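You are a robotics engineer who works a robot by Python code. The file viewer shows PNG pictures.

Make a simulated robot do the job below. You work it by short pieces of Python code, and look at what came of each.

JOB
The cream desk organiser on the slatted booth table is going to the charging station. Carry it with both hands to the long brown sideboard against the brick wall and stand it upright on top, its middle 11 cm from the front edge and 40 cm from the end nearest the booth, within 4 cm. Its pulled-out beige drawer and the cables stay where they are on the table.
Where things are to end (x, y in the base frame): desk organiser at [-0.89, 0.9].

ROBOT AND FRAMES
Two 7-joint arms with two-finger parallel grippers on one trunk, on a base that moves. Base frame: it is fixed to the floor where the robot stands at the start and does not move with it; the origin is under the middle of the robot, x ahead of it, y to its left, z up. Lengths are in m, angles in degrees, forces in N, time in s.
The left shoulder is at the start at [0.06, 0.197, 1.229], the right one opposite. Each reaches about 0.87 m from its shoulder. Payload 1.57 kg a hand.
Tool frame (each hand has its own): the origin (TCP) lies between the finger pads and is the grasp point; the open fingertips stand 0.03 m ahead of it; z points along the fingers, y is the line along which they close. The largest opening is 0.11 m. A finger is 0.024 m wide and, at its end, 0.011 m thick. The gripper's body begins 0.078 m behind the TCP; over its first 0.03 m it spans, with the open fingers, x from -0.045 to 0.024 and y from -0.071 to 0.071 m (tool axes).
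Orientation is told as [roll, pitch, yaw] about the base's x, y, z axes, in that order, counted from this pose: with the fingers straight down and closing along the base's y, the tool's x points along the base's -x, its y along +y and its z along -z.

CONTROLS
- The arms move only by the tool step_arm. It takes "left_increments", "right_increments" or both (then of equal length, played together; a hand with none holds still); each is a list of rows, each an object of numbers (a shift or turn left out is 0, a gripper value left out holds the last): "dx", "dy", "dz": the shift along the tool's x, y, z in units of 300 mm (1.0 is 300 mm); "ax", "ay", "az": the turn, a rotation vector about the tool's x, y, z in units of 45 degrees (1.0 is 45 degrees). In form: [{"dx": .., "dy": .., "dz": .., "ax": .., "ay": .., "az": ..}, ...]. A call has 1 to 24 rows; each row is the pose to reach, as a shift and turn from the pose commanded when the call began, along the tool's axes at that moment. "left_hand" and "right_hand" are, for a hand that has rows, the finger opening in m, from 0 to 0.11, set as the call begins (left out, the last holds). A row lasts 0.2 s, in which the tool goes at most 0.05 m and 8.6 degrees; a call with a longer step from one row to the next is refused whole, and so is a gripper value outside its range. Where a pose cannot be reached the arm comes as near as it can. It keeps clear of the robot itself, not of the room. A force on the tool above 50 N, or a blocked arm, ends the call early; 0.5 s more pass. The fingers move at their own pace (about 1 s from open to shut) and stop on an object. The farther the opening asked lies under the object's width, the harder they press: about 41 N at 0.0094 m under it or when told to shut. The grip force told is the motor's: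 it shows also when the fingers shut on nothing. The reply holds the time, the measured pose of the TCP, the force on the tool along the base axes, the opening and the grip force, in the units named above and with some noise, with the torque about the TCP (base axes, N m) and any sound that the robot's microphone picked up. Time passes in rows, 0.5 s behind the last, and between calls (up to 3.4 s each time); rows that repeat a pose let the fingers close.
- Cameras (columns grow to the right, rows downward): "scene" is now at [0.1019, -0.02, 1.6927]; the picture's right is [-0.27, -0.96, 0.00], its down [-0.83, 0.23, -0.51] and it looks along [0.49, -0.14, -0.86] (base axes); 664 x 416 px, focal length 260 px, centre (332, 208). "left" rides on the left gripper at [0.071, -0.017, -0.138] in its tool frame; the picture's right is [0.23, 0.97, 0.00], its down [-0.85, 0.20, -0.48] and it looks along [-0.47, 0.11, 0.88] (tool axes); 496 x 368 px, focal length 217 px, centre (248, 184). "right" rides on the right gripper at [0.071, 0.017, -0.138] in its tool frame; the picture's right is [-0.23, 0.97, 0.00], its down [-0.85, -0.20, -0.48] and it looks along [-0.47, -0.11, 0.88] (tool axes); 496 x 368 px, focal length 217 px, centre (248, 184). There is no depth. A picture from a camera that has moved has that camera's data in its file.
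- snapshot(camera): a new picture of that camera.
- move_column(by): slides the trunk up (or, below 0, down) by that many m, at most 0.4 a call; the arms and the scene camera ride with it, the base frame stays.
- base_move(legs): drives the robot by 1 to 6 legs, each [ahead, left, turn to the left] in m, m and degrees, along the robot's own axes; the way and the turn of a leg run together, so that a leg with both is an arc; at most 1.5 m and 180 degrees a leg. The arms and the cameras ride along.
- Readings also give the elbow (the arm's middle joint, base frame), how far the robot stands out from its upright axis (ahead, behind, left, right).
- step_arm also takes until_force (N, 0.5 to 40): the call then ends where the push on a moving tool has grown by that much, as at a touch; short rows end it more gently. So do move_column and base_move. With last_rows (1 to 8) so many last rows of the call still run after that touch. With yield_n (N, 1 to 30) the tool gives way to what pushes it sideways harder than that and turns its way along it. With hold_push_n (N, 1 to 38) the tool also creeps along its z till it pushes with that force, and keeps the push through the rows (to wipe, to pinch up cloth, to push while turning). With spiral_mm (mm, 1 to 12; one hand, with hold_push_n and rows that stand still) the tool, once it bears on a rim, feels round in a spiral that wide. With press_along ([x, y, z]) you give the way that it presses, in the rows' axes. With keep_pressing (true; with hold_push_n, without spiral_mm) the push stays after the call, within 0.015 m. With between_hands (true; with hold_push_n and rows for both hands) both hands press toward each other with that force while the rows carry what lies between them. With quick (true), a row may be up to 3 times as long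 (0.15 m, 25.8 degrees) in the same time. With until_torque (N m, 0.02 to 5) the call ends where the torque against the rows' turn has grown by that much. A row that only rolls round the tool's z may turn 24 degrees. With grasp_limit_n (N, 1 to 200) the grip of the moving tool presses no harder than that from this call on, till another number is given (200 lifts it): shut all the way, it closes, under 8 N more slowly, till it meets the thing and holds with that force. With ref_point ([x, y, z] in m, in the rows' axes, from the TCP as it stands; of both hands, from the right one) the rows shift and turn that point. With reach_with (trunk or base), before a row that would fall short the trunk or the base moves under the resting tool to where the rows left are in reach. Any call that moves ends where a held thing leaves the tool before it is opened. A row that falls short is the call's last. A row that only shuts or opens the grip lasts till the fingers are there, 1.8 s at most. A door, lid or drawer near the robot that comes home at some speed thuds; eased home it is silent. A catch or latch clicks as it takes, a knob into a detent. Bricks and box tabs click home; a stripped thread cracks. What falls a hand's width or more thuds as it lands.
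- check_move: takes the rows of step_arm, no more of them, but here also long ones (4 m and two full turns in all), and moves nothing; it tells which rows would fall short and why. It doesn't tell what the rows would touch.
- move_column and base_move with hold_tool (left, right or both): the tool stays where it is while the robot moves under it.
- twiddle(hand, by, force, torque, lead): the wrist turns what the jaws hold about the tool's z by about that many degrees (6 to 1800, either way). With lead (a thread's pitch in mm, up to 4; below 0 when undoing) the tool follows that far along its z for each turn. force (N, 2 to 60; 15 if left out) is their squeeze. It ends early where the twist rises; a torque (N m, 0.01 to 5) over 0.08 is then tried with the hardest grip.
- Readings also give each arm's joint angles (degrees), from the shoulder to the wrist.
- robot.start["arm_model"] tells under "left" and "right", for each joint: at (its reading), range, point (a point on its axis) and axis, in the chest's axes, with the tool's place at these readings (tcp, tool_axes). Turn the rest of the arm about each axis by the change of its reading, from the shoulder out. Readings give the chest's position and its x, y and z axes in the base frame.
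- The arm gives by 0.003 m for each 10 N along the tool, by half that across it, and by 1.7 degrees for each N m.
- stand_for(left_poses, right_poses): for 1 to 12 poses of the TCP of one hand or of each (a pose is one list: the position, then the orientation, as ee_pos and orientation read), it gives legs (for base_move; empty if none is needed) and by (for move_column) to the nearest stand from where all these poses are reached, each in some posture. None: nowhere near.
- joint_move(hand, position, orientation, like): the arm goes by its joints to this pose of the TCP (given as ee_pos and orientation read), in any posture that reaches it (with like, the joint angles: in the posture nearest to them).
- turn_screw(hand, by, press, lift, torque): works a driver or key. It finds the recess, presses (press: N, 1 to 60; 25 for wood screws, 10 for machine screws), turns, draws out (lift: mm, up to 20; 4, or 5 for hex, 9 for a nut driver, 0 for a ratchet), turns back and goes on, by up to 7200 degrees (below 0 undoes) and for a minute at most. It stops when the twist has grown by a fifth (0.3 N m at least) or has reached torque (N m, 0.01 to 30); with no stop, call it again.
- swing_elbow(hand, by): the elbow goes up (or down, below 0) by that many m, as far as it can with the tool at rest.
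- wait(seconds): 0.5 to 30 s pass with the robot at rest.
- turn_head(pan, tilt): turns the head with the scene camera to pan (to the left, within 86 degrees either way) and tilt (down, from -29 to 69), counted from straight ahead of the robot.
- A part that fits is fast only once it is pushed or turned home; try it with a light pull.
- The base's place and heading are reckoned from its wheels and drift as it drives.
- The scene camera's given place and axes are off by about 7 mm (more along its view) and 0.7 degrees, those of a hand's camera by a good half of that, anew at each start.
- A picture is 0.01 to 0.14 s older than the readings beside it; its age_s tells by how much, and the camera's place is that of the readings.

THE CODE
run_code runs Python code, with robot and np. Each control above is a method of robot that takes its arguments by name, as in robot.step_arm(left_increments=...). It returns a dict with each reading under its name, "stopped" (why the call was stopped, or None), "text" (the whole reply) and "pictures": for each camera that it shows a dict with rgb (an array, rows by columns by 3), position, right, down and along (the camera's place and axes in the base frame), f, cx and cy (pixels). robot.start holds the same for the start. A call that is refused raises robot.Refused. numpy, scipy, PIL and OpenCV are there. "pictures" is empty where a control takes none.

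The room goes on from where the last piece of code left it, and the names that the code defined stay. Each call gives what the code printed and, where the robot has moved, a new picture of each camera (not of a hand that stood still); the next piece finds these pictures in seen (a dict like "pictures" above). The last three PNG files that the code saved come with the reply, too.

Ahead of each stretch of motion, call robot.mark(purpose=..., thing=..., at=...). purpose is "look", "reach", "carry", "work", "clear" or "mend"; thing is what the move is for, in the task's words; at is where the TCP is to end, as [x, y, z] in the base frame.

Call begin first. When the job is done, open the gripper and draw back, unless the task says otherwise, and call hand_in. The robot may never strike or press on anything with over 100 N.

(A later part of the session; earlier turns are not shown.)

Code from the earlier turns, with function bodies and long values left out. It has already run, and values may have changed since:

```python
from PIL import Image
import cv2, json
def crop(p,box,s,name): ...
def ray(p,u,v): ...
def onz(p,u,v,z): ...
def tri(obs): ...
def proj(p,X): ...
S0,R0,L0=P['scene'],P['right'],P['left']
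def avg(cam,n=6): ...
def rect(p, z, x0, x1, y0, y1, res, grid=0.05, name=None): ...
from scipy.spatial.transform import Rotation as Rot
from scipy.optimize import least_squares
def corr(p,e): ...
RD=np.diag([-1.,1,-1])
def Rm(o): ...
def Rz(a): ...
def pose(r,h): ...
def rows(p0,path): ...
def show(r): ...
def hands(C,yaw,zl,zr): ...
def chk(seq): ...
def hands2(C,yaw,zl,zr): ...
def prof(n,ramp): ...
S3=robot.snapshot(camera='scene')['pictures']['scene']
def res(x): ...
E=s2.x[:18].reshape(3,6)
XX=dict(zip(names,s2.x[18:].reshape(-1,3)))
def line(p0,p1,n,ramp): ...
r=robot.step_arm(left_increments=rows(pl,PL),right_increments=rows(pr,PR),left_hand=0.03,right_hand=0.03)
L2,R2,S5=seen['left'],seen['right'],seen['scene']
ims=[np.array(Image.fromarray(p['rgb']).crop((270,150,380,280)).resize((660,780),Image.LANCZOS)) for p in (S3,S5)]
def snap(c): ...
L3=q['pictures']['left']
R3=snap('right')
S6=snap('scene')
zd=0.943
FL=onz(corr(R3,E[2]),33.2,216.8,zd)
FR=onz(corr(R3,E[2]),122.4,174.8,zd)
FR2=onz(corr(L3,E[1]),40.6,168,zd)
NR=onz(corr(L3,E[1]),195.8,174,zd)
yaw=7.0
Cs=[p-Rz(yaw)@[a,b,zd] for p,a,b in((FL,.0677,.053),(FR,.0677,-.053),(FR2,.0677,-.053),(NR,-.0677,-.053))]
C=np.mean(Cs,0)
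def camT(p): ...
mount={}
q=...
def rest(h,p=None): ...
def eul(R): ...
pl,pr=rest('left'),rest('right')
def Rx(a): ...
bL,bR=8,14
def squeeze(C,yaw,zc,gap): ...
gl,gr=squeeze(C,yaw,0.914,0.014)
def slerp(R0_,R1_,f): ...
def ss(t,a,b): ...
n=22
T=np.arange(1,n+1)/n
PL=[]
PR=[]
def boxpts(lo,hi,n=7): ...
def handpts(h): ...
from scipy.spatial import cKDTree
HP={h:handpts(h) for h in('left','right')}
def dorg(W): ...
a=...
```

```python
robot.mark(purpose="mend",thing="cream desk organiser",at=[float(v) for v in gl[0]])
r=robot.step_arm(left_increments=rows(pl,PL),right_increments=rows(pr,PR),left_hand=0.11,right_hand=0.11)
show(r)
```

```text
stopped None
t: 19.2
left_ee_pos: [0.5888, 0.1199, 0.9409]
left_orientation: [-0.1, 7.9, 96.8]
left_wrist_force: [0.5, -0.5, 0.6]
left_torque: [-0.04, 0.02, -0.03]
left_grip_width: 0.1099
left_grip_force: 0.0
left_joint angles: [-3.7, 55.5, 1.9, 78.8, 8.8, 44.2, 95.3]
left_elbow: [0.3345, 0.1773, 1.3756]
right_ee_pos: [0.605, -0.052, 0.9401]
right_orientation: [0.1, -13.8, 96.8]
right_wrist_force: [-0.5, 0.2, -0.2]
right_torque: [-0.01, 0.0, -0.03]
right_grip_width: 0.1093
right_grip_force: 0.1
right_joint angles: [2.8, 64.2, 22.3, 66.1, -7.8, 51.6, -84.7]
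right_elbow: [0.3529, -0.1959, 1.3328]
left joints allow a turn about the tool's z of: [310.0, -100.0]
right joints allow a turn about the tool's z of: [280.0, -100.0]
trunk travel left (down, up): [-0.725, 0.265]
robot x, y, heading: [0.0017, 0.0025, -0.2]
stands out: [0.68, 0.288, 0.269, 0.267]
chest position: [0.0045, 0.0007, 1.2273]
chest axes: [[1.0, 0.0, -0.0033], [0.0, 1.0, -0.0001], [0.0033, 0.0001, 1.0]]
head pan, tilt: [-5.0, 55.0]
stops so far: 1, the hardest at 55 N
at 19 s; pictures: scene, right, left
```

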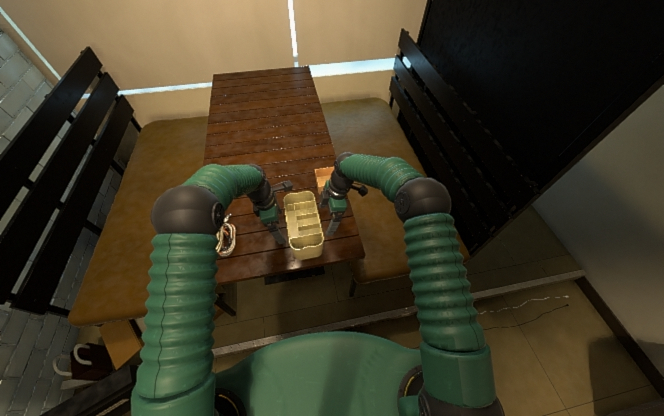

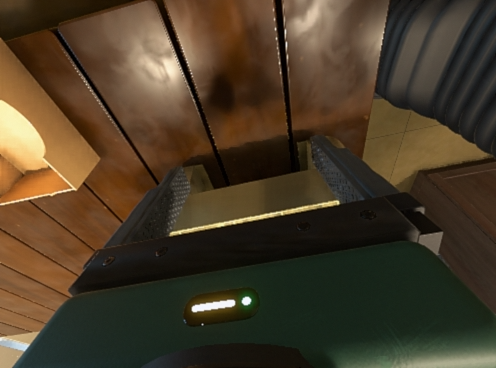

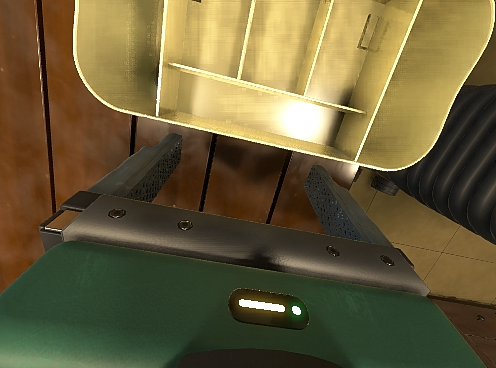

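```python
L4,R4,S7=snap('left'),snap('right'),snap('scene')
pl,pr=rest('left',L4),rest('right',R4);print(pl[0],eul(pl[1]),pr[0],eul(pr[1]))
ims=[]
for p,i in ((S7,0),(L4,1),(R4,2)):
    im=rect(corr(p,E[i]),0.946,0.44,0.76,-0.08,0.15,0.0005,0.02)
    def px(k): return [(0.15-k[1])/0.0005,(0.76-k[0])/0.0005]
    for (q,R) in (pl,pr):
        for sg in(-1,1):
            c=[q+R@[a,sg*b,0.03] for a,b in((-.012,.055),(.012,.055),(.012,.066),(-.012,.066))]
            cv2.polylines(im,[np.array([px(k) for k in c]).astype(np.int32)],True,(255,0,0),1)
    cv2.polylines(im,[np.array([px(C+Rz(yaw)@[a,b,0]) for a,b in((.114,.055),(.114,-.055),(-.114,-.055),(-.114,.055))]).astype(np.int32)],True,(0,0,255),1)
    ims.append(im)
Image.fromarray(np.hstack(ims)).save('c.png')
crop(R4,(110,110,400,260),5,'a.png');crop(L4,(90,80,420,240),4,'b.png')
for u,v in((157.5,116),(358,162)): print((onz(corr(L4,E[1]),u,v,0.9435)-C)@Rz(yaw))
```

```text
[0.5865 0.1193 0.9412] [ 0.0544  8.0307 96.9262] [ 0.6056 -0.051   0.9398] [  0.124  -13.844   97.0242]
[0.0683 0.0496 0.9435]
[-0.0695  0.0511  0.9435]
at 19 s; pictures: c.png, a.png, b.png
```

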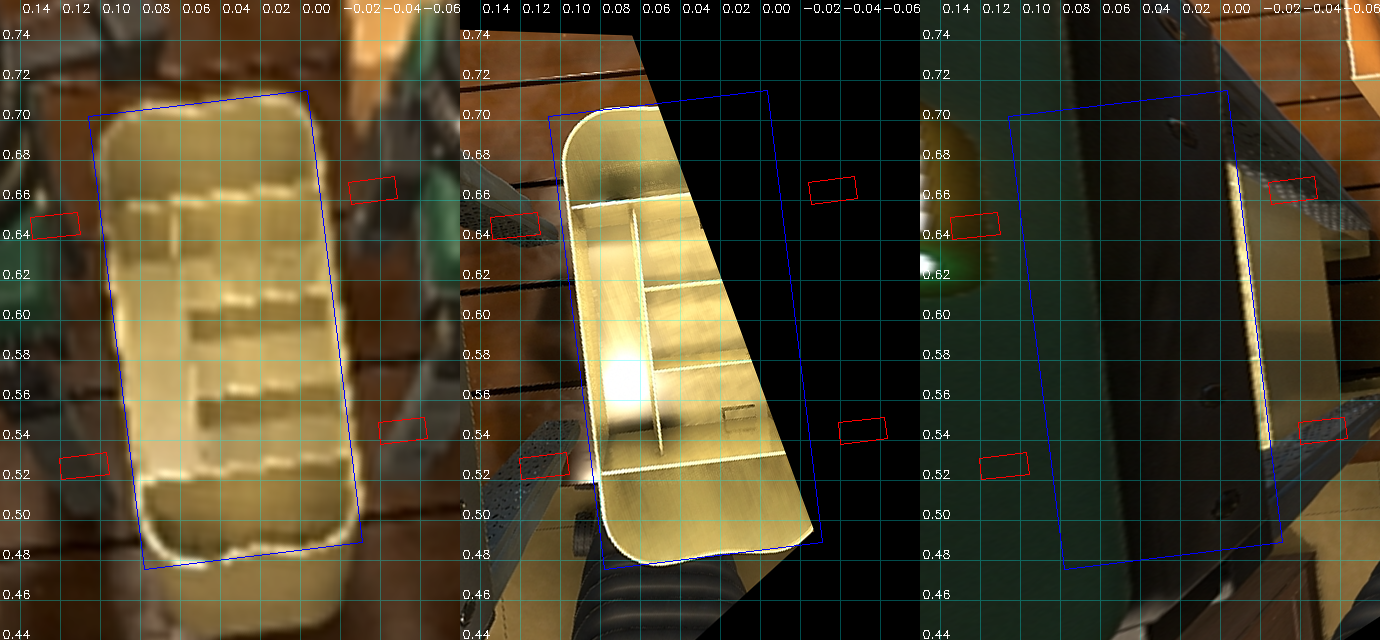

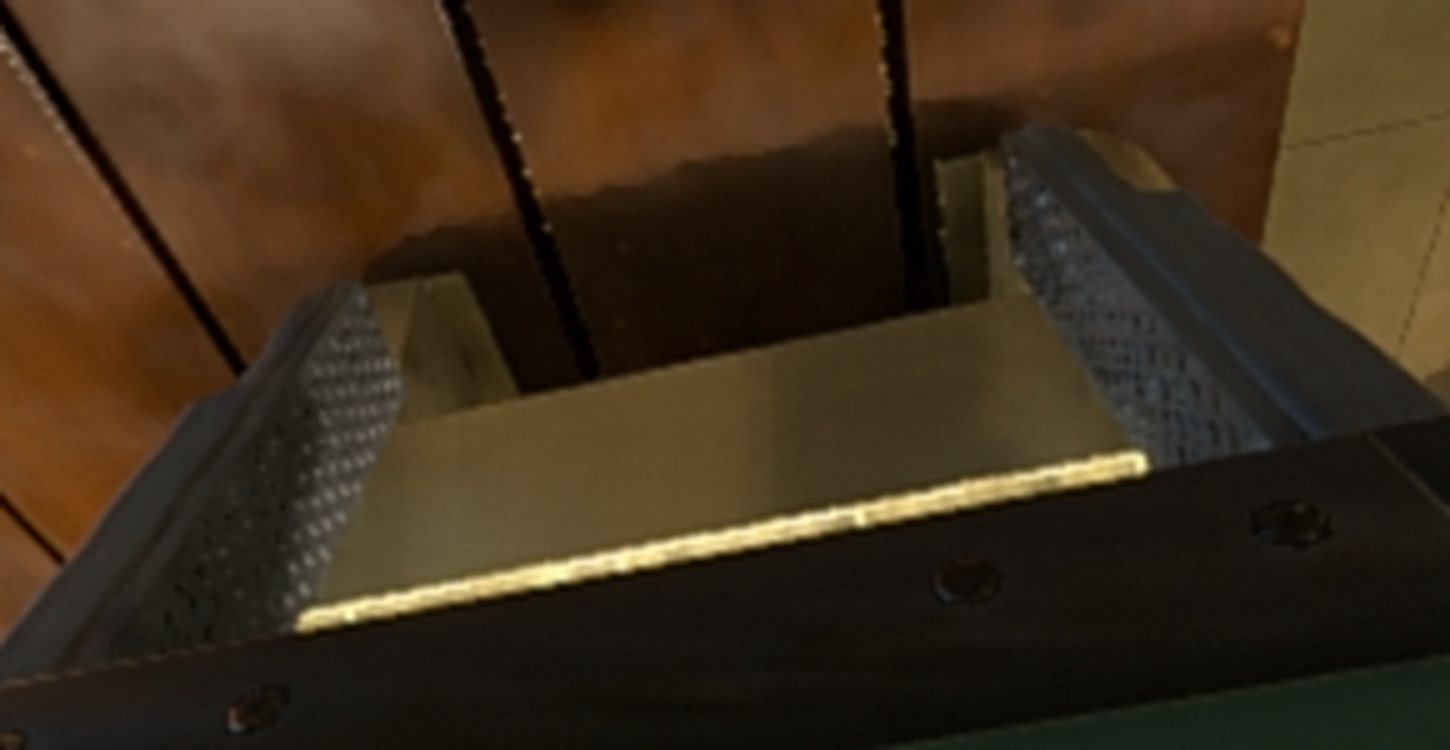

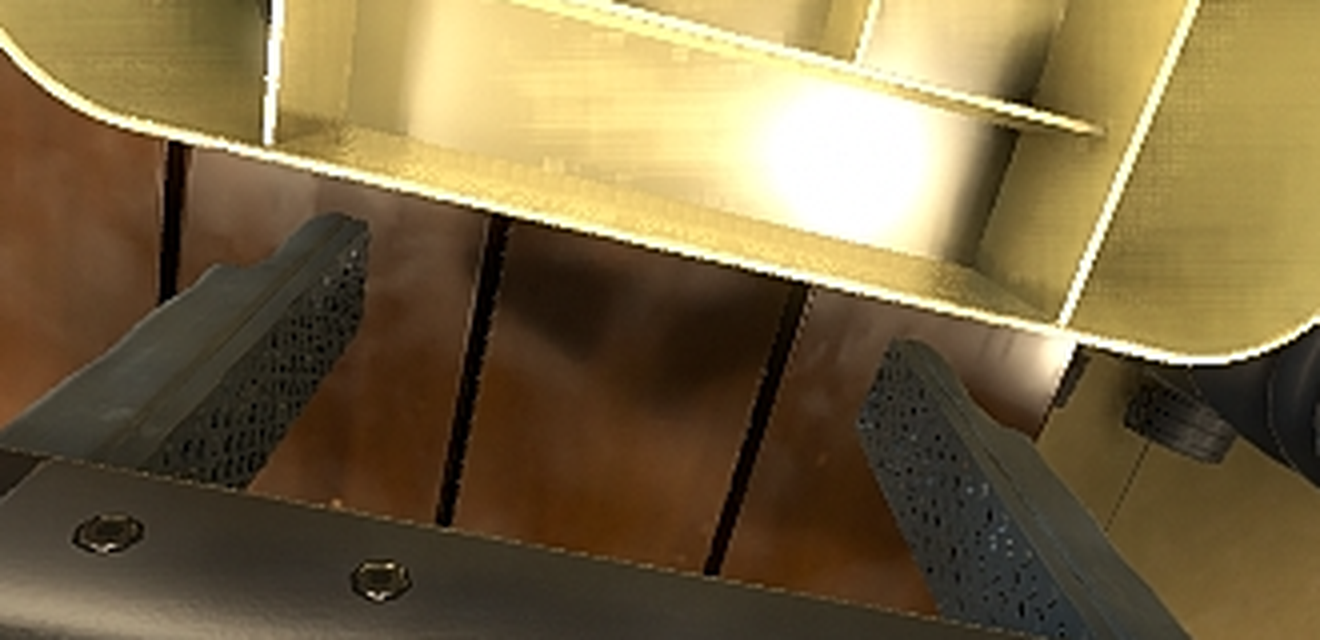

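```python
def brief(r):
    print('stopped:',r['stopped'])
    for l in r['text'].split('\n'):
        if not any(k in l for k in('elbow','grip_force','chest axes','joints allow','head pan','trunk travel')):print(l)
ty=Rz(yaw)@[0,1,0]
robot.mark(purpose="reach",thing="cream desk organiser",at=[float(v) for v in pr[0]+0.017*ty])
ds=[0.004,0.008,0.011,0.013,0.0145,0.016,0.017,0.018,0.019,0.020]
PL=[(pl[0]-d*ty+[0,0,0.001],pl[1]) for d in ds];PR=[(pr[0]+d*ty+[0,0,0.002],pr[1]) for d in ds]
r=robot.step_arm(left_increments=rows(pl,PL),right_increments=rows(pr,PR),until_force=4)
brief(r)
```

```text
stopped: stopped in row 8 (left hand): the force on the tool changed by as much as was asked; the commanded pose now lies on the row's line, as far along as the tool got
t: 21.4
left_ee_pos: [0.5909, 0.1044, 0.9407]
left_orientation: [-0.1, 7.8, 96.8]
left_wrist_force: [-0.6, 0.9, -1.0]
left_torque: [0.02, 0.03, 0.01]
left_grip_width: 0.1099
left_joint angles: [-4.3, 56.3, 3.5, 77.4, 6.7, 44.4, 98.3]
right_ee_pos: [0.6046, -0.0374, 0.9417]
right_orientation: [0.1, -13.8, 96.8]
right_wrist_force: [0.3, 0.1, 0.1]
right_torque: [-0.02, 0.04, 0.0]
right_grip_width: 0.1093
right_joint angles: [1.1, 64.6, 22.2, 65.4, -7.9, 51.6, -83.2]
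robot x, y, heading: [0.0017, 0.0025, -0.2]
stands out: [0.679, 0.288, 0.269, 0.265]
chest position: [0.0041, -0.0002, 1.2292]
stops so far: 1, the hardest at 55 N
stopped in row 8 (left hand): the force on the tool changed by as much as was asked; the commanded pose now lies on the row's line, as far along as the tool got
at 21 s; pictures: scene, right, left
```

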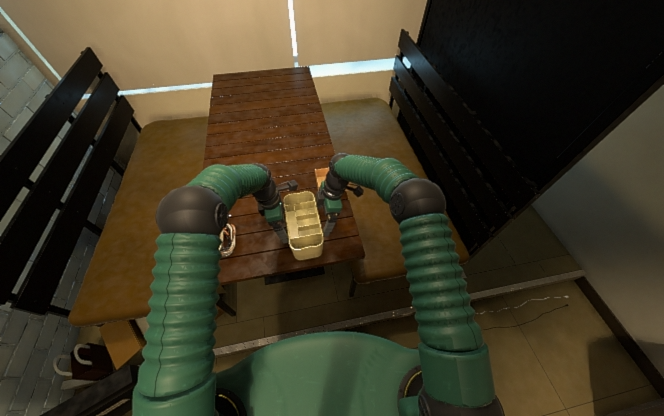

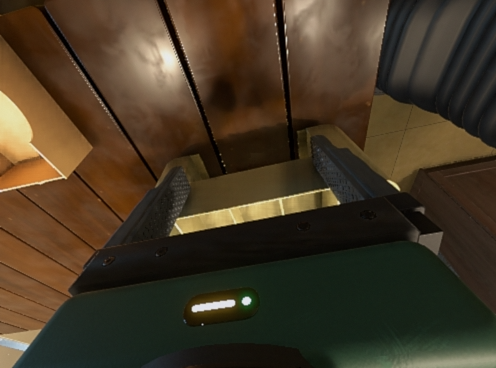

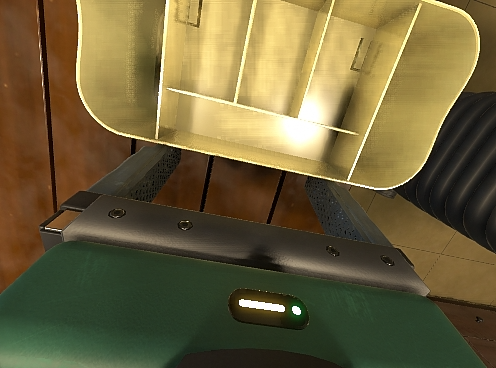

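```python
def carry(pl,pr,moves,N=14,**kw):
    # moves: list of (shift of the middle in base axes, turn about the upright in degrees)
    def rw(R): return [dict(zip(['dx','dy','dz','ax','ay','az'],map(float,np.r_[R.T@np.array(d,float)/0.3,R.T@np.array([0,0,a])/45]))) for d,a in moves]
    ref=pr[1].T@((pl[0]-pr[0])/2)
    return robot.step_arm(left_increments=rw(pl[1]),right_increments=rw(pr[1]),hold_push_n=N,between_hands=True,ref_point=[float(v) for v in ref],**kw)
pl,pr=rest('left'),rest('right')
robot.mark(purpose="reach",thing="cream desk organiser",at=[float(v) for v in pr[0]])
r=carry(pl,pr,[([0,0,0],0)]*5);brief(r)
fl,fr_=np.dot(r['left_wrist_force'],ty),np.dot(r['right_wrist_force'],ty)
if r['stopped'] is None and 9<fl<22 and -22<fr_<-9:
    robot.mark(purpose="carry",thing="cream desk organiser",at=[-0.89,0.9,0.89])
    Lg,Rg=snap('left'),snap('right')
    pl,pr=pose(r,'left'),pose(r,'right');zgrip=(pl[0][2]+pr[0][2])/2
    r=carry(pl,pr,[([0,0,0.05*f],0) for f in prof(7,3)]);brief(r)
```

```text
stopped: None
t: 22.7
left_ee_pos: [0.5912, 0.1041, 0.9411]
left_orientation: [-0.2, 6.9, 96.9]
left_wrist_force: [-0.4, 13.8, -0.1]
left_mean force: [-1.32, 11.93, -0.61]
left_torque: [0.42, 0.06, -0.06]
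left_grip_width: 0.1099
left_joint angles: [-5.4, 56.5, 2.7, 77.0, 6.1, 44.7, 99.3]
right_ee_pos: [0.6053, -0.0355, 0.9415]
right_orientation: [0.2, -12.9, 96.7]
right_wrist_force: [2.0, -13.1, 0.2]
right_mean force: [1.42, -12.05, -0.2]
right_torque: [-0.39, -0.03, 0.08]
right_grip_width: 0.1093
right_joint angles: [0.3, 64.5, 21.6, 65.0, -8.4, 51.8, -82.3]
robot x, y, heading: [0.0017, 0.0025, -0.2]
stands out: [0.68, 0.288, 0.27, 0.265]
chest position: [0.0042, -0.0002, 1.2292]
stops so far: 1, the hardest at 55 N
stopped: None
t: 24.5
left_ee_pos: [0.5917, 0.1048, 0.9914]
left_orientation: [-0.1, 6.9, 96.9]
left_wrist_force: [-1.3, 14.1, -1.2]
left_torque: [0.39, 0.05, -0.1]
left_grip_width: 0.11
left_joint angles: [-5.5, 50.8, 2.3, 77.7, 6.3, 49.8, 99.8]
right_ee_pos: [0.6055, -0.0356, 0.9906]
right_orientation: [0.3, -12.9, 96.7]
right_wrist_force: [2.6, -13.2, -0.7]
right_torque: [-0.37, -0.01, 0.03]
right_grip_width: 0.1093
right_joint angles: [0.8, 59.1, 22.5, 66.0, -7.7, 56.3, -81.5]
robot x, y, heading: [0.0017, 0.0025, -0.2]
stands out: [0.679, 0.288, 0.27, 0.265]
chest position: [0.0041, -0.0002, 1.2292]
stops so far: 1, the hardest at 55 N
at 25 s; pictures: scene, right, left
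```

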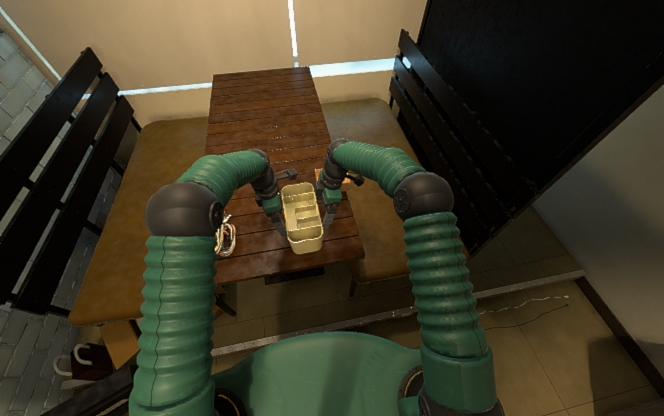

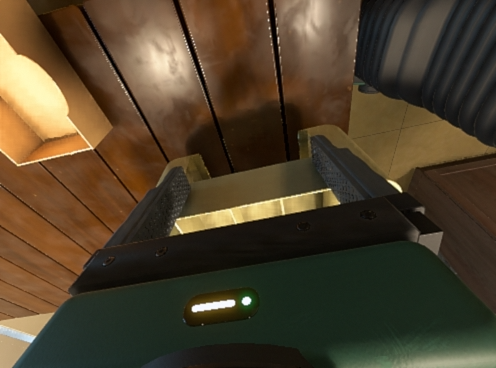

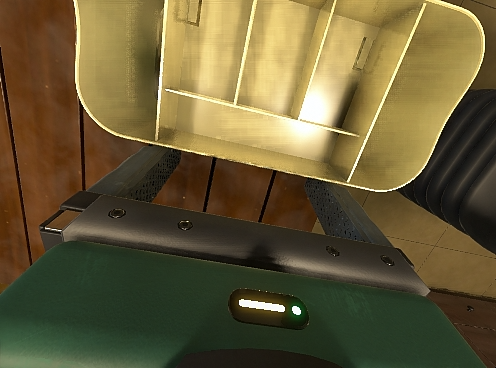

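```python
def rel(r):
    a,b=pose(r,'left'),pose(r,'right');return b[1].T@(a[0]-b[0]),Rot.from_matrix(b[1].T@a[1]).as_rotvec(degrees=True)
def sq(r):
    a,b=pose(r,'left'),pose(r,'right');u=a[0]-b[0];u/=np.linalg.norm(u);return np.dot(r['left_wrist_force'],u),-np.dot(r['right_wrist_force'],u)
pl,pr=pose(r,'left'),pose(r,'right');rel0=rel(r);M=(pl[0]+pr[0])/2
D=np.array([0.502,0.02,M[2]+0.02])-M;A=-97.0
def rigid(p,M,d,a): return (M+d+Rz(a)@(p[0]-M),Rz(a)@p[1])
mv=[(D*f,A*f) for f in(.25,.5,.75,1)]+[(D+[0,0,-0.135],A)]
ck=robot.check_move(left_increments=rows(pl,[rigid(pl,M,*m) for m in mv]),right_increments=rows(pr,[rigid(pr,M,*m) for m in mv]))['text'];print(ck)
if ck.startswith('every'):
    robot.mark(purpose="carry",thing="cream desk organiser",at=[-0.89,0.9,0.89])
    r=carry(pl,pr,[(D*0.5*f,-25*f) for f in prof(8,2)]);brief(r)
    print(rel0,rel(r),sq(r))
    pl,pr=pose(r,'left'),pose(r,'right');M1=(pl[0]+pr[0])/2
    ok=r['stopped'] is None and np.linalg.norm(rel(r)[0]-rel0[0])<0.003 and min(sq(r))>11 and max(sq(r))<17 and np.linalg.norm(M1-M-D*0.5)<0.008
    print(ok,M1-M-D*0.5)
    if ok:
        r=carry(pl,pr,[(D*0.25*f,-36*f) for f in prof(10,2)]);print(r['stopped'],rel(r),sq(r))
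        pl,pr=pose(r,'left'),pose(r,'right')
        if r['stopped'] is None and np.linalg.norm(rel(r)[0]-rel0[0])<0.005 and min(sq(r))>10:
            r=carry(pl,pr,[(D*0.25*f,-36*f) for f in prof(10,2)]);print(rel(r),sq(r))
        show(r)
```

```text
every row is in reach
stopped: None
t: 26.6
left_ee_pos: [0.5694, 0.0939, 1.0028]
left_orientation: [-0.6, 6.6, 72.2]
left_wrist_force: [5.2, 13.6, -0.6]
left_torque: [0.41, -0.15, -0.07]
left_grip_width: 0.1096
left_joint angles: [-3.5, 48.0, 7.6, 81.2, 1.2, 51.3, 80.1]
right_ee_pos: [0.5243, -0.0392, 1.0011]
right_orientation: [0.6, -12.8, 72.0]
right_wrist_force: [-4.8, -13.2, -0.2]
right_torque: [-0.37, 0.12, 0.08]
right_grip_width: 0.1093
right_joint angles: [0.2, 41.1, 18.2, 98.6, -1.0, 35.4, -58.3]
robot x, y, heading: [0.0017, 0.0025, -0.2]
stands out: [0.643, 0.289, 0.268, 0.265]
chest position: [0.0037, -0.0002, 1.2292]
stops so far: 1, the hardest at 55 N
(array([-0.1377, -0.0028,  0.0307]), array([ 0.3855, 19.8003, -0.1662])) (array([-0.1374, -0.0021,  0.0295]), array([ 1.1776, 19.4003, -0.2007])) (np.float64(14.541107982105826), np.float64(14.043611201766218))
True [-0.0034  0.      0.0009]
None (array([-0.1365, -0.0024,  0.0274]), array([ 2.3594, 18.7005, -0.434 ])) (np.float64(15.549388021251518), np.float64(14.716419710084972))
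(array([-0.1404, -0.0001,  0.0245]), array([ 3.3687, 17.6026, -0.1003])) (np.float64(0.0041398809783134444), np.float64(0.4917336592545592))
stopped stopped in row 6 (right hand): the arm was blocked (upper arm on the robot's body); the commanded pose is now the measured one
t: 31.0
left_ee_pos: [0.5726, 0.0514, 1.0111]
left_orientation: [-1.7, 6.2, 21.3]
left_wrist_force: [0.1, -0.3, 0.8]
left_torque: [-0.03, 0.01, -0.04]
left_grip_width: 0.1096
left_grip_force: 0.1
left_joint angles: [-4.0, 53.5, 16.9, 70.3, -9.7, 61.7, 41.1]
left_elbow: [0.3312, 0.1675, 1.3886]
right_ee_pos: [0.44, -0.0007, 1.0074]
right_orientation: [1.7, -11.4, 21.2]
right_wrist_force: [-0.2, -0.9, 0.9]
right_torque: [0.03, 0.01, 0.01]
right_grip_width: 0.1093
right_grip_force: 0.0
right_joint angles: [-31.6, 28.6, -5.2, 118.3, 7.7, 21.7, -0.8]
right_elbow: [0.2149, -0.1062, 1.4875]
left joints allow a turn about the tool's z of: [240.0, -150.0]
right joints allow a turn about the tool's z of: [0.0, -230.0]
the right upper arm leant on something, up to 51 N
trunk travel left (down, up): [-0.726, 0.264]
robot x, y, heading: [0.0017, 0.0025, -0.2]
stands out: [0.645, 0.289, 0.269, 0.289]
chest position: [0.004, 0.0011, 1.2291]
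chest axes: [[1.0, 0.0, -0.0026], [0.0, 1.0, -0.0003], [0.0026, 0.0003, 1.0]]
head pan, tilt: [-5.0, 55.0]
hardest press of base, trunk or arm so far: 51 N
stops so far: 2, the hardest at 55 N
stopped in row 6 (right hand): the arm was blocked (upper arm on the robot's body); the commanded pose is now the measured one
at 31 s; hardest press of base, trunk or arm so far: 51 N; pictures: scene, right, left
```

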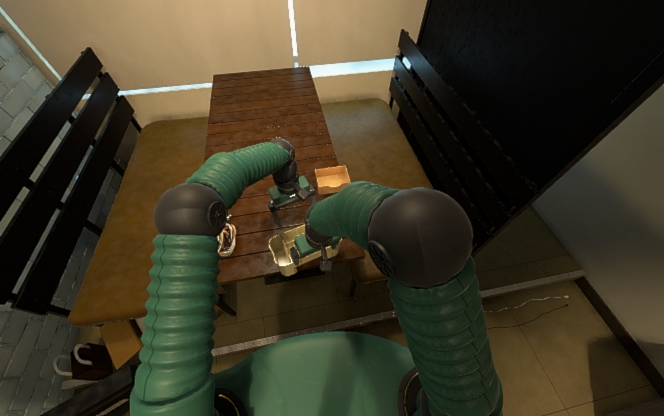

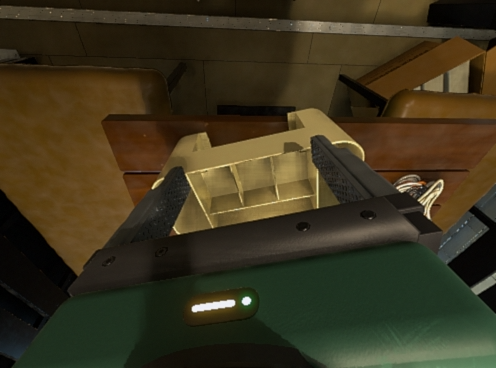

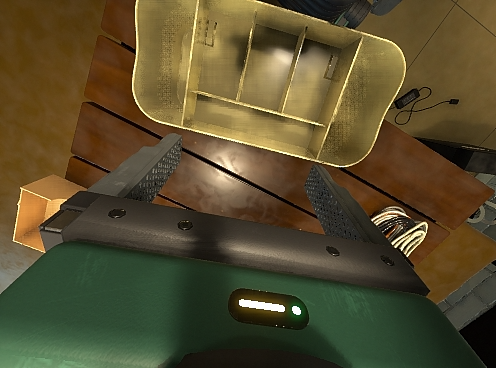

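```python
L5,R5,S8=snap('left'),snap('right'),snap('scene')
pl,pr=rest('left',L5),rest('right',R5);print(pl[0],eul(pl[1]),pr[0],eul(pr[1]))
ims=[]
for p,i in ((S8,0),(L5,1),(R5,2)):
    im=rect(corr(p,E[i]),0.945,0.36,0.62,-0.13,0.2,0.0007,0.02)
    def px(k): return (int((0.2-k[1])/0.0007),int((0.62-k[0])/0.0007))
    cv2.line(im,px(XX['tabNR']),px(XX['tabNL']),(255,0,0),1)
    ims.append(im)
Image.fromarray(np.hstack(ims)).save('c.png')
crop(R5,(90,90,390,250),5,'a.png');crop(L5,(120,0,420,190),5,'b.png')
```

```text
[0.5736 0.0537 1.0107] [-1.448   6.5642 21.5806] [ 0.4422 -0.0005  1.0055] [  1.6031 -11.4631  21.2666]
at 31 s; hardest press of base, trunk or arm so far: 51 N; pictures: c.png, a.png, b.png
```

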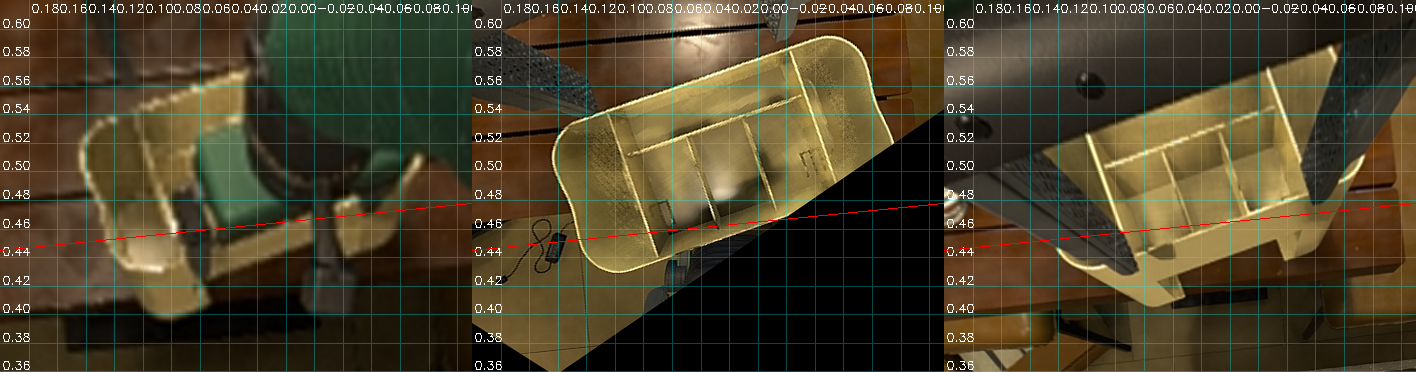

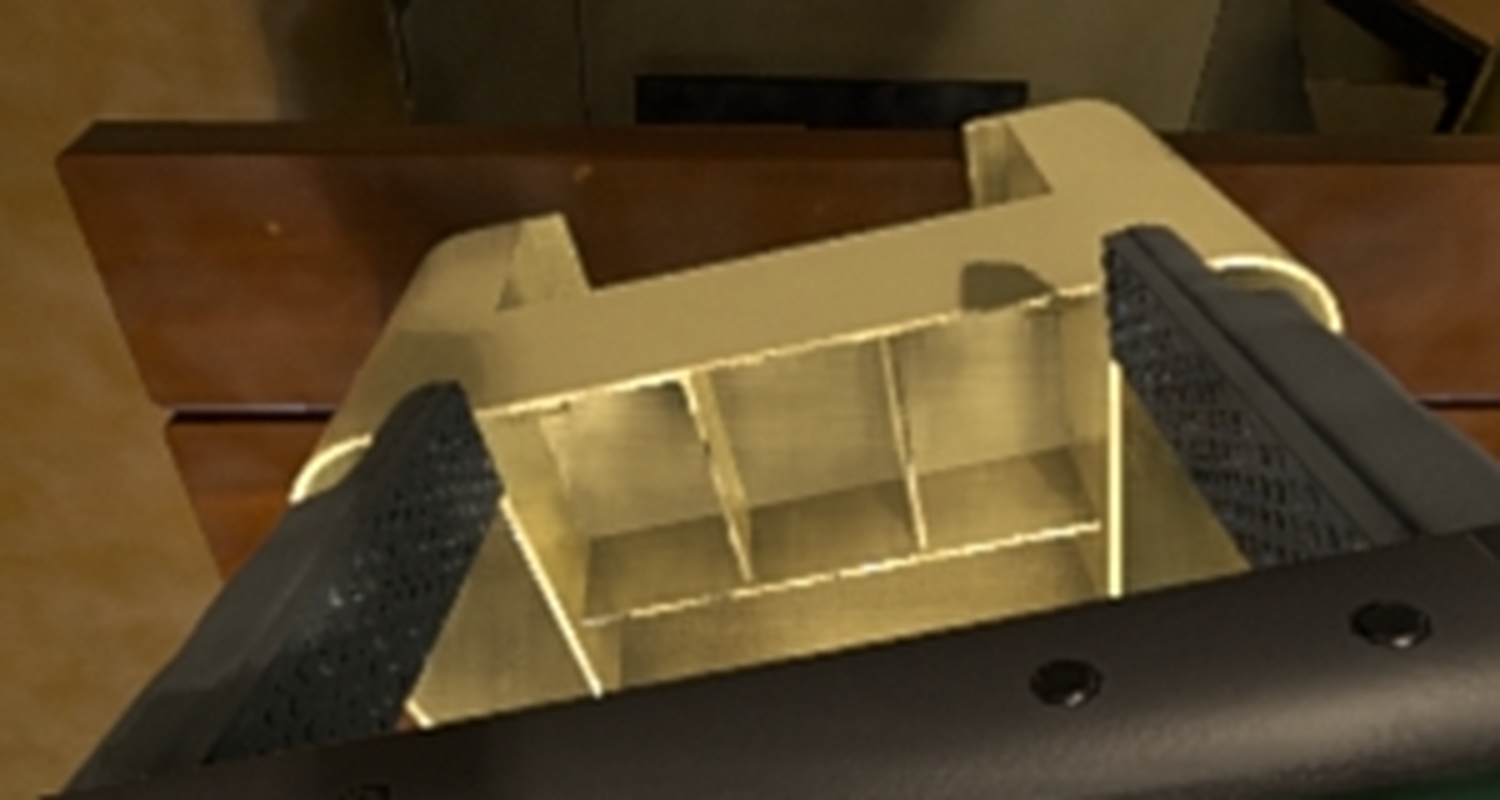

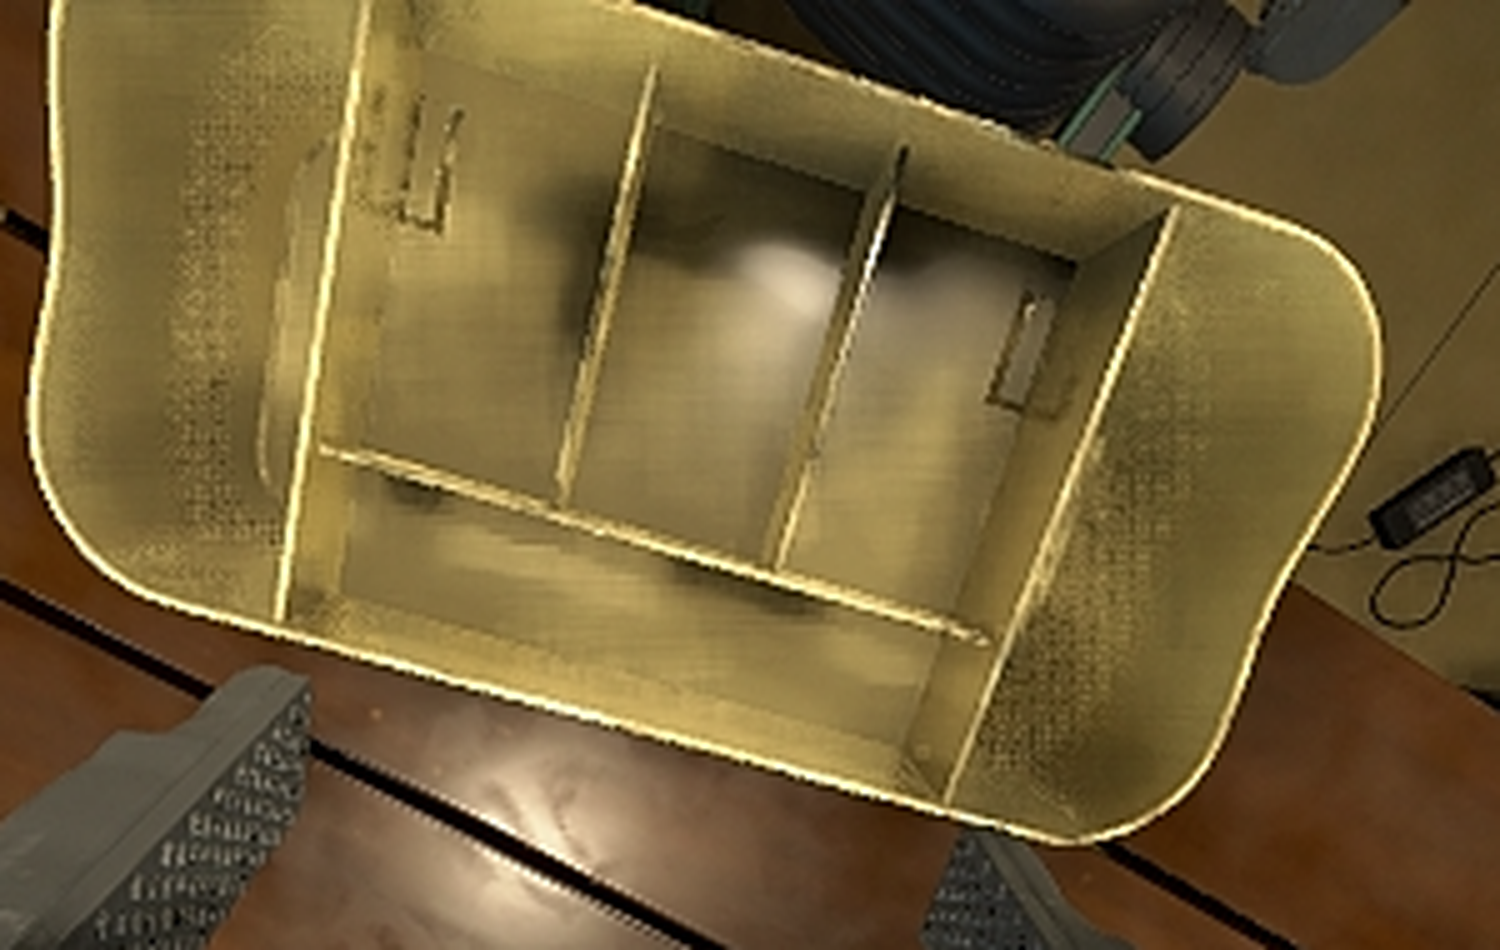

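```python
def fit2(obs):
    def f(x): return np.concatenate([proj(p,np.array([x[0],x[1],x[2]])+Rz(x[3])@[a,b,0])-[u,v] for p,u,v,a,b in obs])
    s_=least_squares(f,fit2.x0);return s_.x,s_.fun.round(1)
Lc,Rc=corr(L5,E[1]),corr(R5,E[2]);a_,b_=0.068,0.0525
fit2.x0=[0.512,0.043,0.943,-71]
x,rs=fit2([(Lc,120+281/5,620/5,a_,b_),(Lc,120+947/5,802/5,-a_,b_),(Lc,120+1177/5,203/5,-a_,-b_),(Rc,90+1115/5,90+440/5,-a_,0.0)][:3]);print(x,rs)
print([onz(Lc,u,v,0.943) for u,v in((176.2,124),(309.4,160.4),(355.4,40.6))])
C=np.array([x[0],x[1],0]);yaw=x[3]
for u,v in((90+1115/5,90+440/5),(90+598/5,90+692/5),(90+800/5,90+352/5)):print((onz(Rc,u,v,0.944)-C)@Rz(yaw))
def ends(C,yaw,zc,gap,b=13):
    F=Rz(yaw+90)
    RL=F@Rx(-b)@Rm([0,0,-90]);RR=F@Rx(b)@Rm([0,0,90])
    return (C+F@[0,0.114+gap,zc]-RL@[-0.012,0,0.03],RL),(C+F@[0,-0.114-gap,zc]-RR@[-0.012,0,0.03],RR)
gl,gr=ends(C,yaw,0.912,0.014);print(gl[0],gr[0])
n=24;T=np.arange(1,n+1)/n;PL=[];PR=[]
F=Rz(yaw+90)
for t in T:
    for p0,g,Pn in((pl,gl,PL),(pr,gr,PR)):
        d=F.T@(g[0]-p0[0]);p=p0[0]+F@(d*[ss(t,0.2,0.72),ss(t,0,0.6),ss(t,0.55,1)])
        Pn.append((p,slerp(p0[1],g[1],ss(t,0.08,0.85))))
for a,b in zip(PL,PR):
    A=a[0]+HP['left']@a[1].T;B=b[0]+HP['right']@b[1].T
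    print(a[0],b[0],'hands %.3f  L-org %.3f R-org %.3f'%(cKDTree(A).query(B)[0].min(),dorg(A),dorg(B)))
print(robot.check_move(left_increments=rows(pl,PL),right_increments=rows(pr,PR))['text'])
```

```text
[  0.5125   0.0239   0.945  -70.462 ] [-0.8  0.1  0.9 -1.  -0.   0.8]
[array([ 0.5847, -0.0225,  0.943 ]), array([0.5406, 0.1062, 0.943 ]), array([0.439 , 0.0705, 0.943 ])]
[-0.0673 -0.0115  0.944 ]
[0.0673 0.0396 0.944 ]
[-0.0033 -0.051   0.944 ]
[0.4635 0.1619 0.9385] [ 0.5614 -0.1142  0.9385]
[0.573  0.0555 1.0107] [ 0.4428 -0.0024  1.0055] hands 0.037  L-org 0.033 R-org 0.029
[0.5712 0.0606 1.0107] [ 0.4447 -0.0077  1.0055] hands 0.038  L-org 0.033 R-org 0.029
[0.5684 0.0684 1.0107] [ 0.4477 -0.016   1.0055] hands 0.038  L-org 0.032 R-org 0.028
[0.5649 0.0784 1.0107] [ 0.4514 -0.0266  1.0055] hands 0.038  L-org 0.032 R-org 0.028
[0.5607 0.09   1.0107] [ 0.4559 -0.039   1.0055] hands 0.039  L-org 0.032 R-org 0.027
[0.5545 0.1023 1.0107] [ 0.4625 -0.0519  1.0055] hands 0.044  L-org 0.032 R-org 0.026
[0.5461 0.1145 1.0107] [ 0.4715 -0.0648  1.0055] hands 0.068  L-org 0.035 R-org 0.027
[0.5361 0.1262 1.0107] [ 0.4823 -0.0772  1.0055] hands 0.087  L-org 0.037 R-org 0.033
[0.5251 0.1371 1.0107] [ 0.4942 -0.0886  1.0055] hands 0.100  L-org 0.038 R-org 0.035
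[0.5136 0.1468 1.0107] [ 0.5067 -0.0988  1.0055] hands 0.122  L-org 0.038 R-org 0.035
[0.5022 0.1548 1.0107] [ 0.5191 -0.1072  1.0055] hands 0.137  L-org 0.038 R-org 0.034
[0.4915 0.1609 1.0107] [ 0.5308 -0.1135  1.0055] hands 0.149  L-org 0.037 R-org 0.033
[0.4821 0.1645 1.0107] [ 0.541  -0.1173  1.0055] hands 0.165  L-org 0.037 R-org 0.031
[0.4745 0.1654 1.0095] [ 0.5493 -0.1181  1.0045] hands 0.181  L-org 0.037 R-org 0.030
[0.4691 0.1638 1.0053] [ 0.5553 -0.1163  1.0006] hands 0.193  L-org 0.033 R-org 0.026
[0.4654 0.1625 0.9986] [ 0.5594 -0.1149  0.9943] hands 0.206  L-org 0.027 R-org 0.021
[0.4636 0.1619 0.9902] [ 0.5613 -0.1142  0.9865] hands 0.218  L-org 0.019 R-org 0.015
[0.4635 0.1619 0.9806] [ 0.5614 -0.1142  0.9776] hands 0.229  L-org 0.013 R-org 0.011
[0.4635 0.1619 0.9706] [ 0.5614 -0.1142  0.9683] hands 0.236  L-org 0.013 R-org 0.013
[0.4635 0.1619 0.9609] [ 0.5614 -0.1142  0.9593] hands 0.240  L-org 0.014 R-org 0.014
[0.4635 0.1619 0.9521] [ 0.5614 -0.1142  0.9512] hands 0.240  L-org 0.014 R-org 0.014
[0.4635 0.1619 0.945 ] [ 0.5614 -0.1142  0.9446] hands 0.240  L-org 0.014 R-org 0.014
[0.4635 0.1619 0.9403] [ 0.5614 -0.1142  0.9401] hands 0.240  L-org 0.014 R-org 0.014
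[0.4635 0.1619 0.9385] [ 0.5614 -0.1142  0.9385] hands 0.240  L-org 0.014 R-org 0.014
every row is in reach
at 31 s; hardest press of base, trunk or arm so far: 51 N; pictures: scene
```

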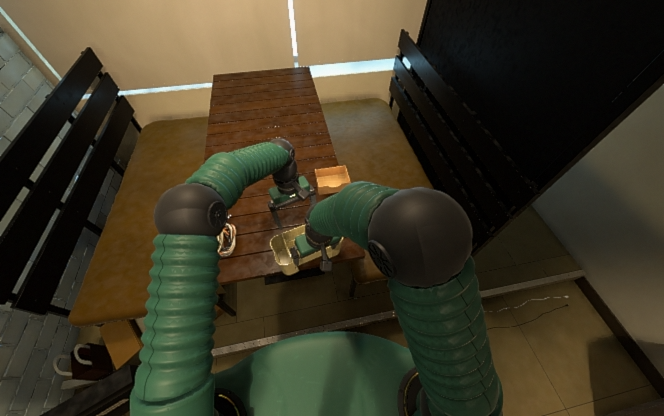

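```python
robot.mark(purpose="mend",thing="cream desk organiser",at=[float(v) for v in gr[0]])
r=robot.step_arm(left_increments=rows(pl,PL),right_increments=rows(pr,PR),left_hand=0.03,right_hand=0.03)
show(r)
```

```text
stopped None
t: 36.6
left_ee_pos: [0.4637, 0.161, 0.9379]
left_orientation: [0.1, -13.4, -70.5]
left_wrist_force: [0.1, 0.8, 0.2]
left_torque: [0.02, 0.0, 0.0]
left_grip_width: 0.0296
left_grip_force: 0.1
left_joint angles: [32.2, 46.4, 35.3, 116.9, -32.3, 22.2, -47.4]
left_elbow: [0.2783, 0.3104, 1.4236]
right_ee_pos: [0.561, -0.1134, 0.9404]
right_orientation: [-0.3, -13.0, 109.4]
right_wrist_force: [0.1, 0.2, -0.1]
right_torque: [-0.02, -0.01, -0.02]
right_grip_width: 0.03
right_grip_force: 0.0
right_joint angles: [12.8, 58.5, 25.5, 80.9, -12.4, 47.7, -98.8]
right_elbow: [0.3399, -0.2456, 1.3674]
left joints allow a turn about the tool's z of: [150.0, -300.0]
right joints allow a turn about the tool's z of: [310.0, -100.0]
the right upper arm leant on something, up to 31 N
trunk travel left (down, up): [-0.726, 0.264]
robot x, y, heading: [0.0017, 0.0025, -0.2]
stands out: [0.63, 0.289, 0.379, 0.31]
chest position: [0.0042, 0.0011, 1.2291]
chest axes: [[1.0, 0.0, -0.0028], [0.0, 1.0, -0.0003], [0.0028, 0.0003, 1.0]]
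head pan, tilt: [-5.0, 55.0]
hardest press of base, trunk or arm so far: 51 N
stops so far: 2, the hardest at 55 N
at 37 s; hardest press of base, trunk or arm so far: 51 N; pictures: scene, right, left
```

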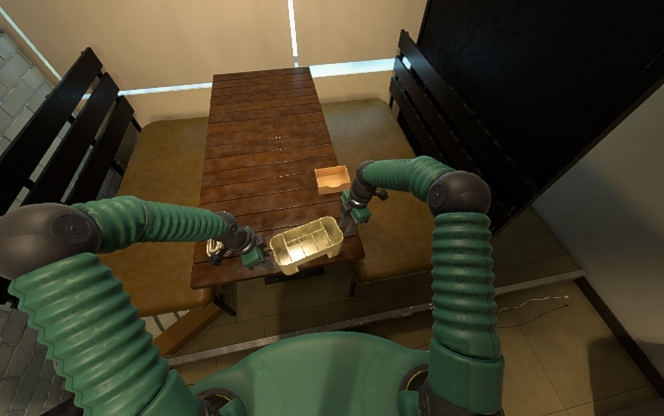

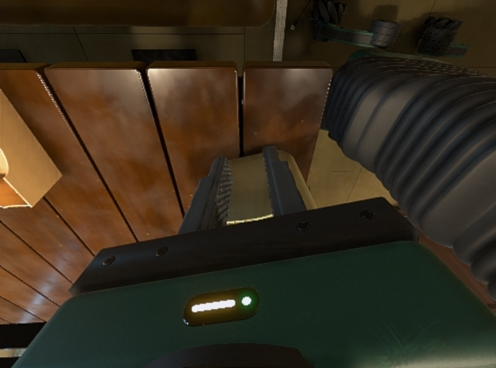

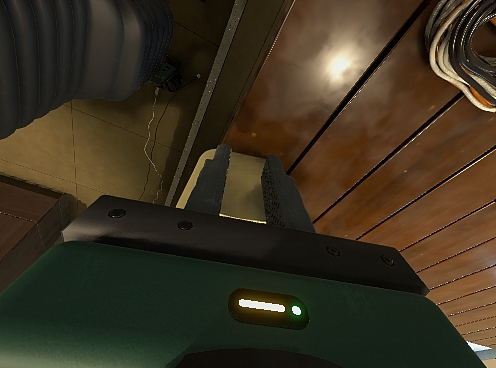

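```python
L6,R6,S9=snap('left'),snap('right'),snap('scene')
pl,pr=rest('left',L6),rest('right',R6);print(pl[0],eul(pl[1]),pr[0],eul(pr[1]))
for q,R in(pl,pr):print((q+R@[-0.012,0,0.03]-C)@Rz(yaw))
def outline(a=0.114,b=0.055,rr=0.027):
    o=[]
    for k,(sa,sb) in enumerate(((1,1),(-1,1),(-1,-1),(1,-1))):
        for t in np.radians(np.linspace(90*k,90*k+90,7)):o.append([sa*(a-rr)+rr*np.cos(t),sb*(b-rr)+rr*np.sin(t),0])
    return np.array(o)
def overlay(p,box,sc,polys):
    im=np.array(Image.fromarray(p['rgb']).crop(box).resize(((box[2]-box[0])*sc,(box[3]-box[1])*sc),Image.LANCZOS))
    for W,col in polys: cv2.polylines(im,[np.array([(proj(p,w)-box[:2])*sc for w in W]).astype(np.int32)],True,col,1)
    return im
pol=[(C+outline()@Rz(yaw).T+[0,0,0.946],(255,0,0)),(C+outline(.112,.053)@Rz(yaw).T+[0,0,0.848],(0,255,255))]
Image.fromarray(np.hstack([overlay(corr(L6,E[1]),(160,120,330,250),4,pol),overlay(corr(R6,E[2]),(160,120,330,250),4,pol)])).save('a.png')
Image.fromarray(overlay(corr(S9,E[0]),(230,180,380,300),7,pol)).save('b.png')
```

```text
[0.4656 0.1595 0.9391] [  0.2432 -13.3088 -70.3801] [ 0.5615 -0.1133  0.939 ] [ -0.3248 -12.9963 109.6584]
[-0.1249  0.0013  0.9126]
[0.1272 0.0005 0.9124]
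at 37 s; hardest press of base, trunk or arm so far: 51 N; pictures: a.png, b.png
```

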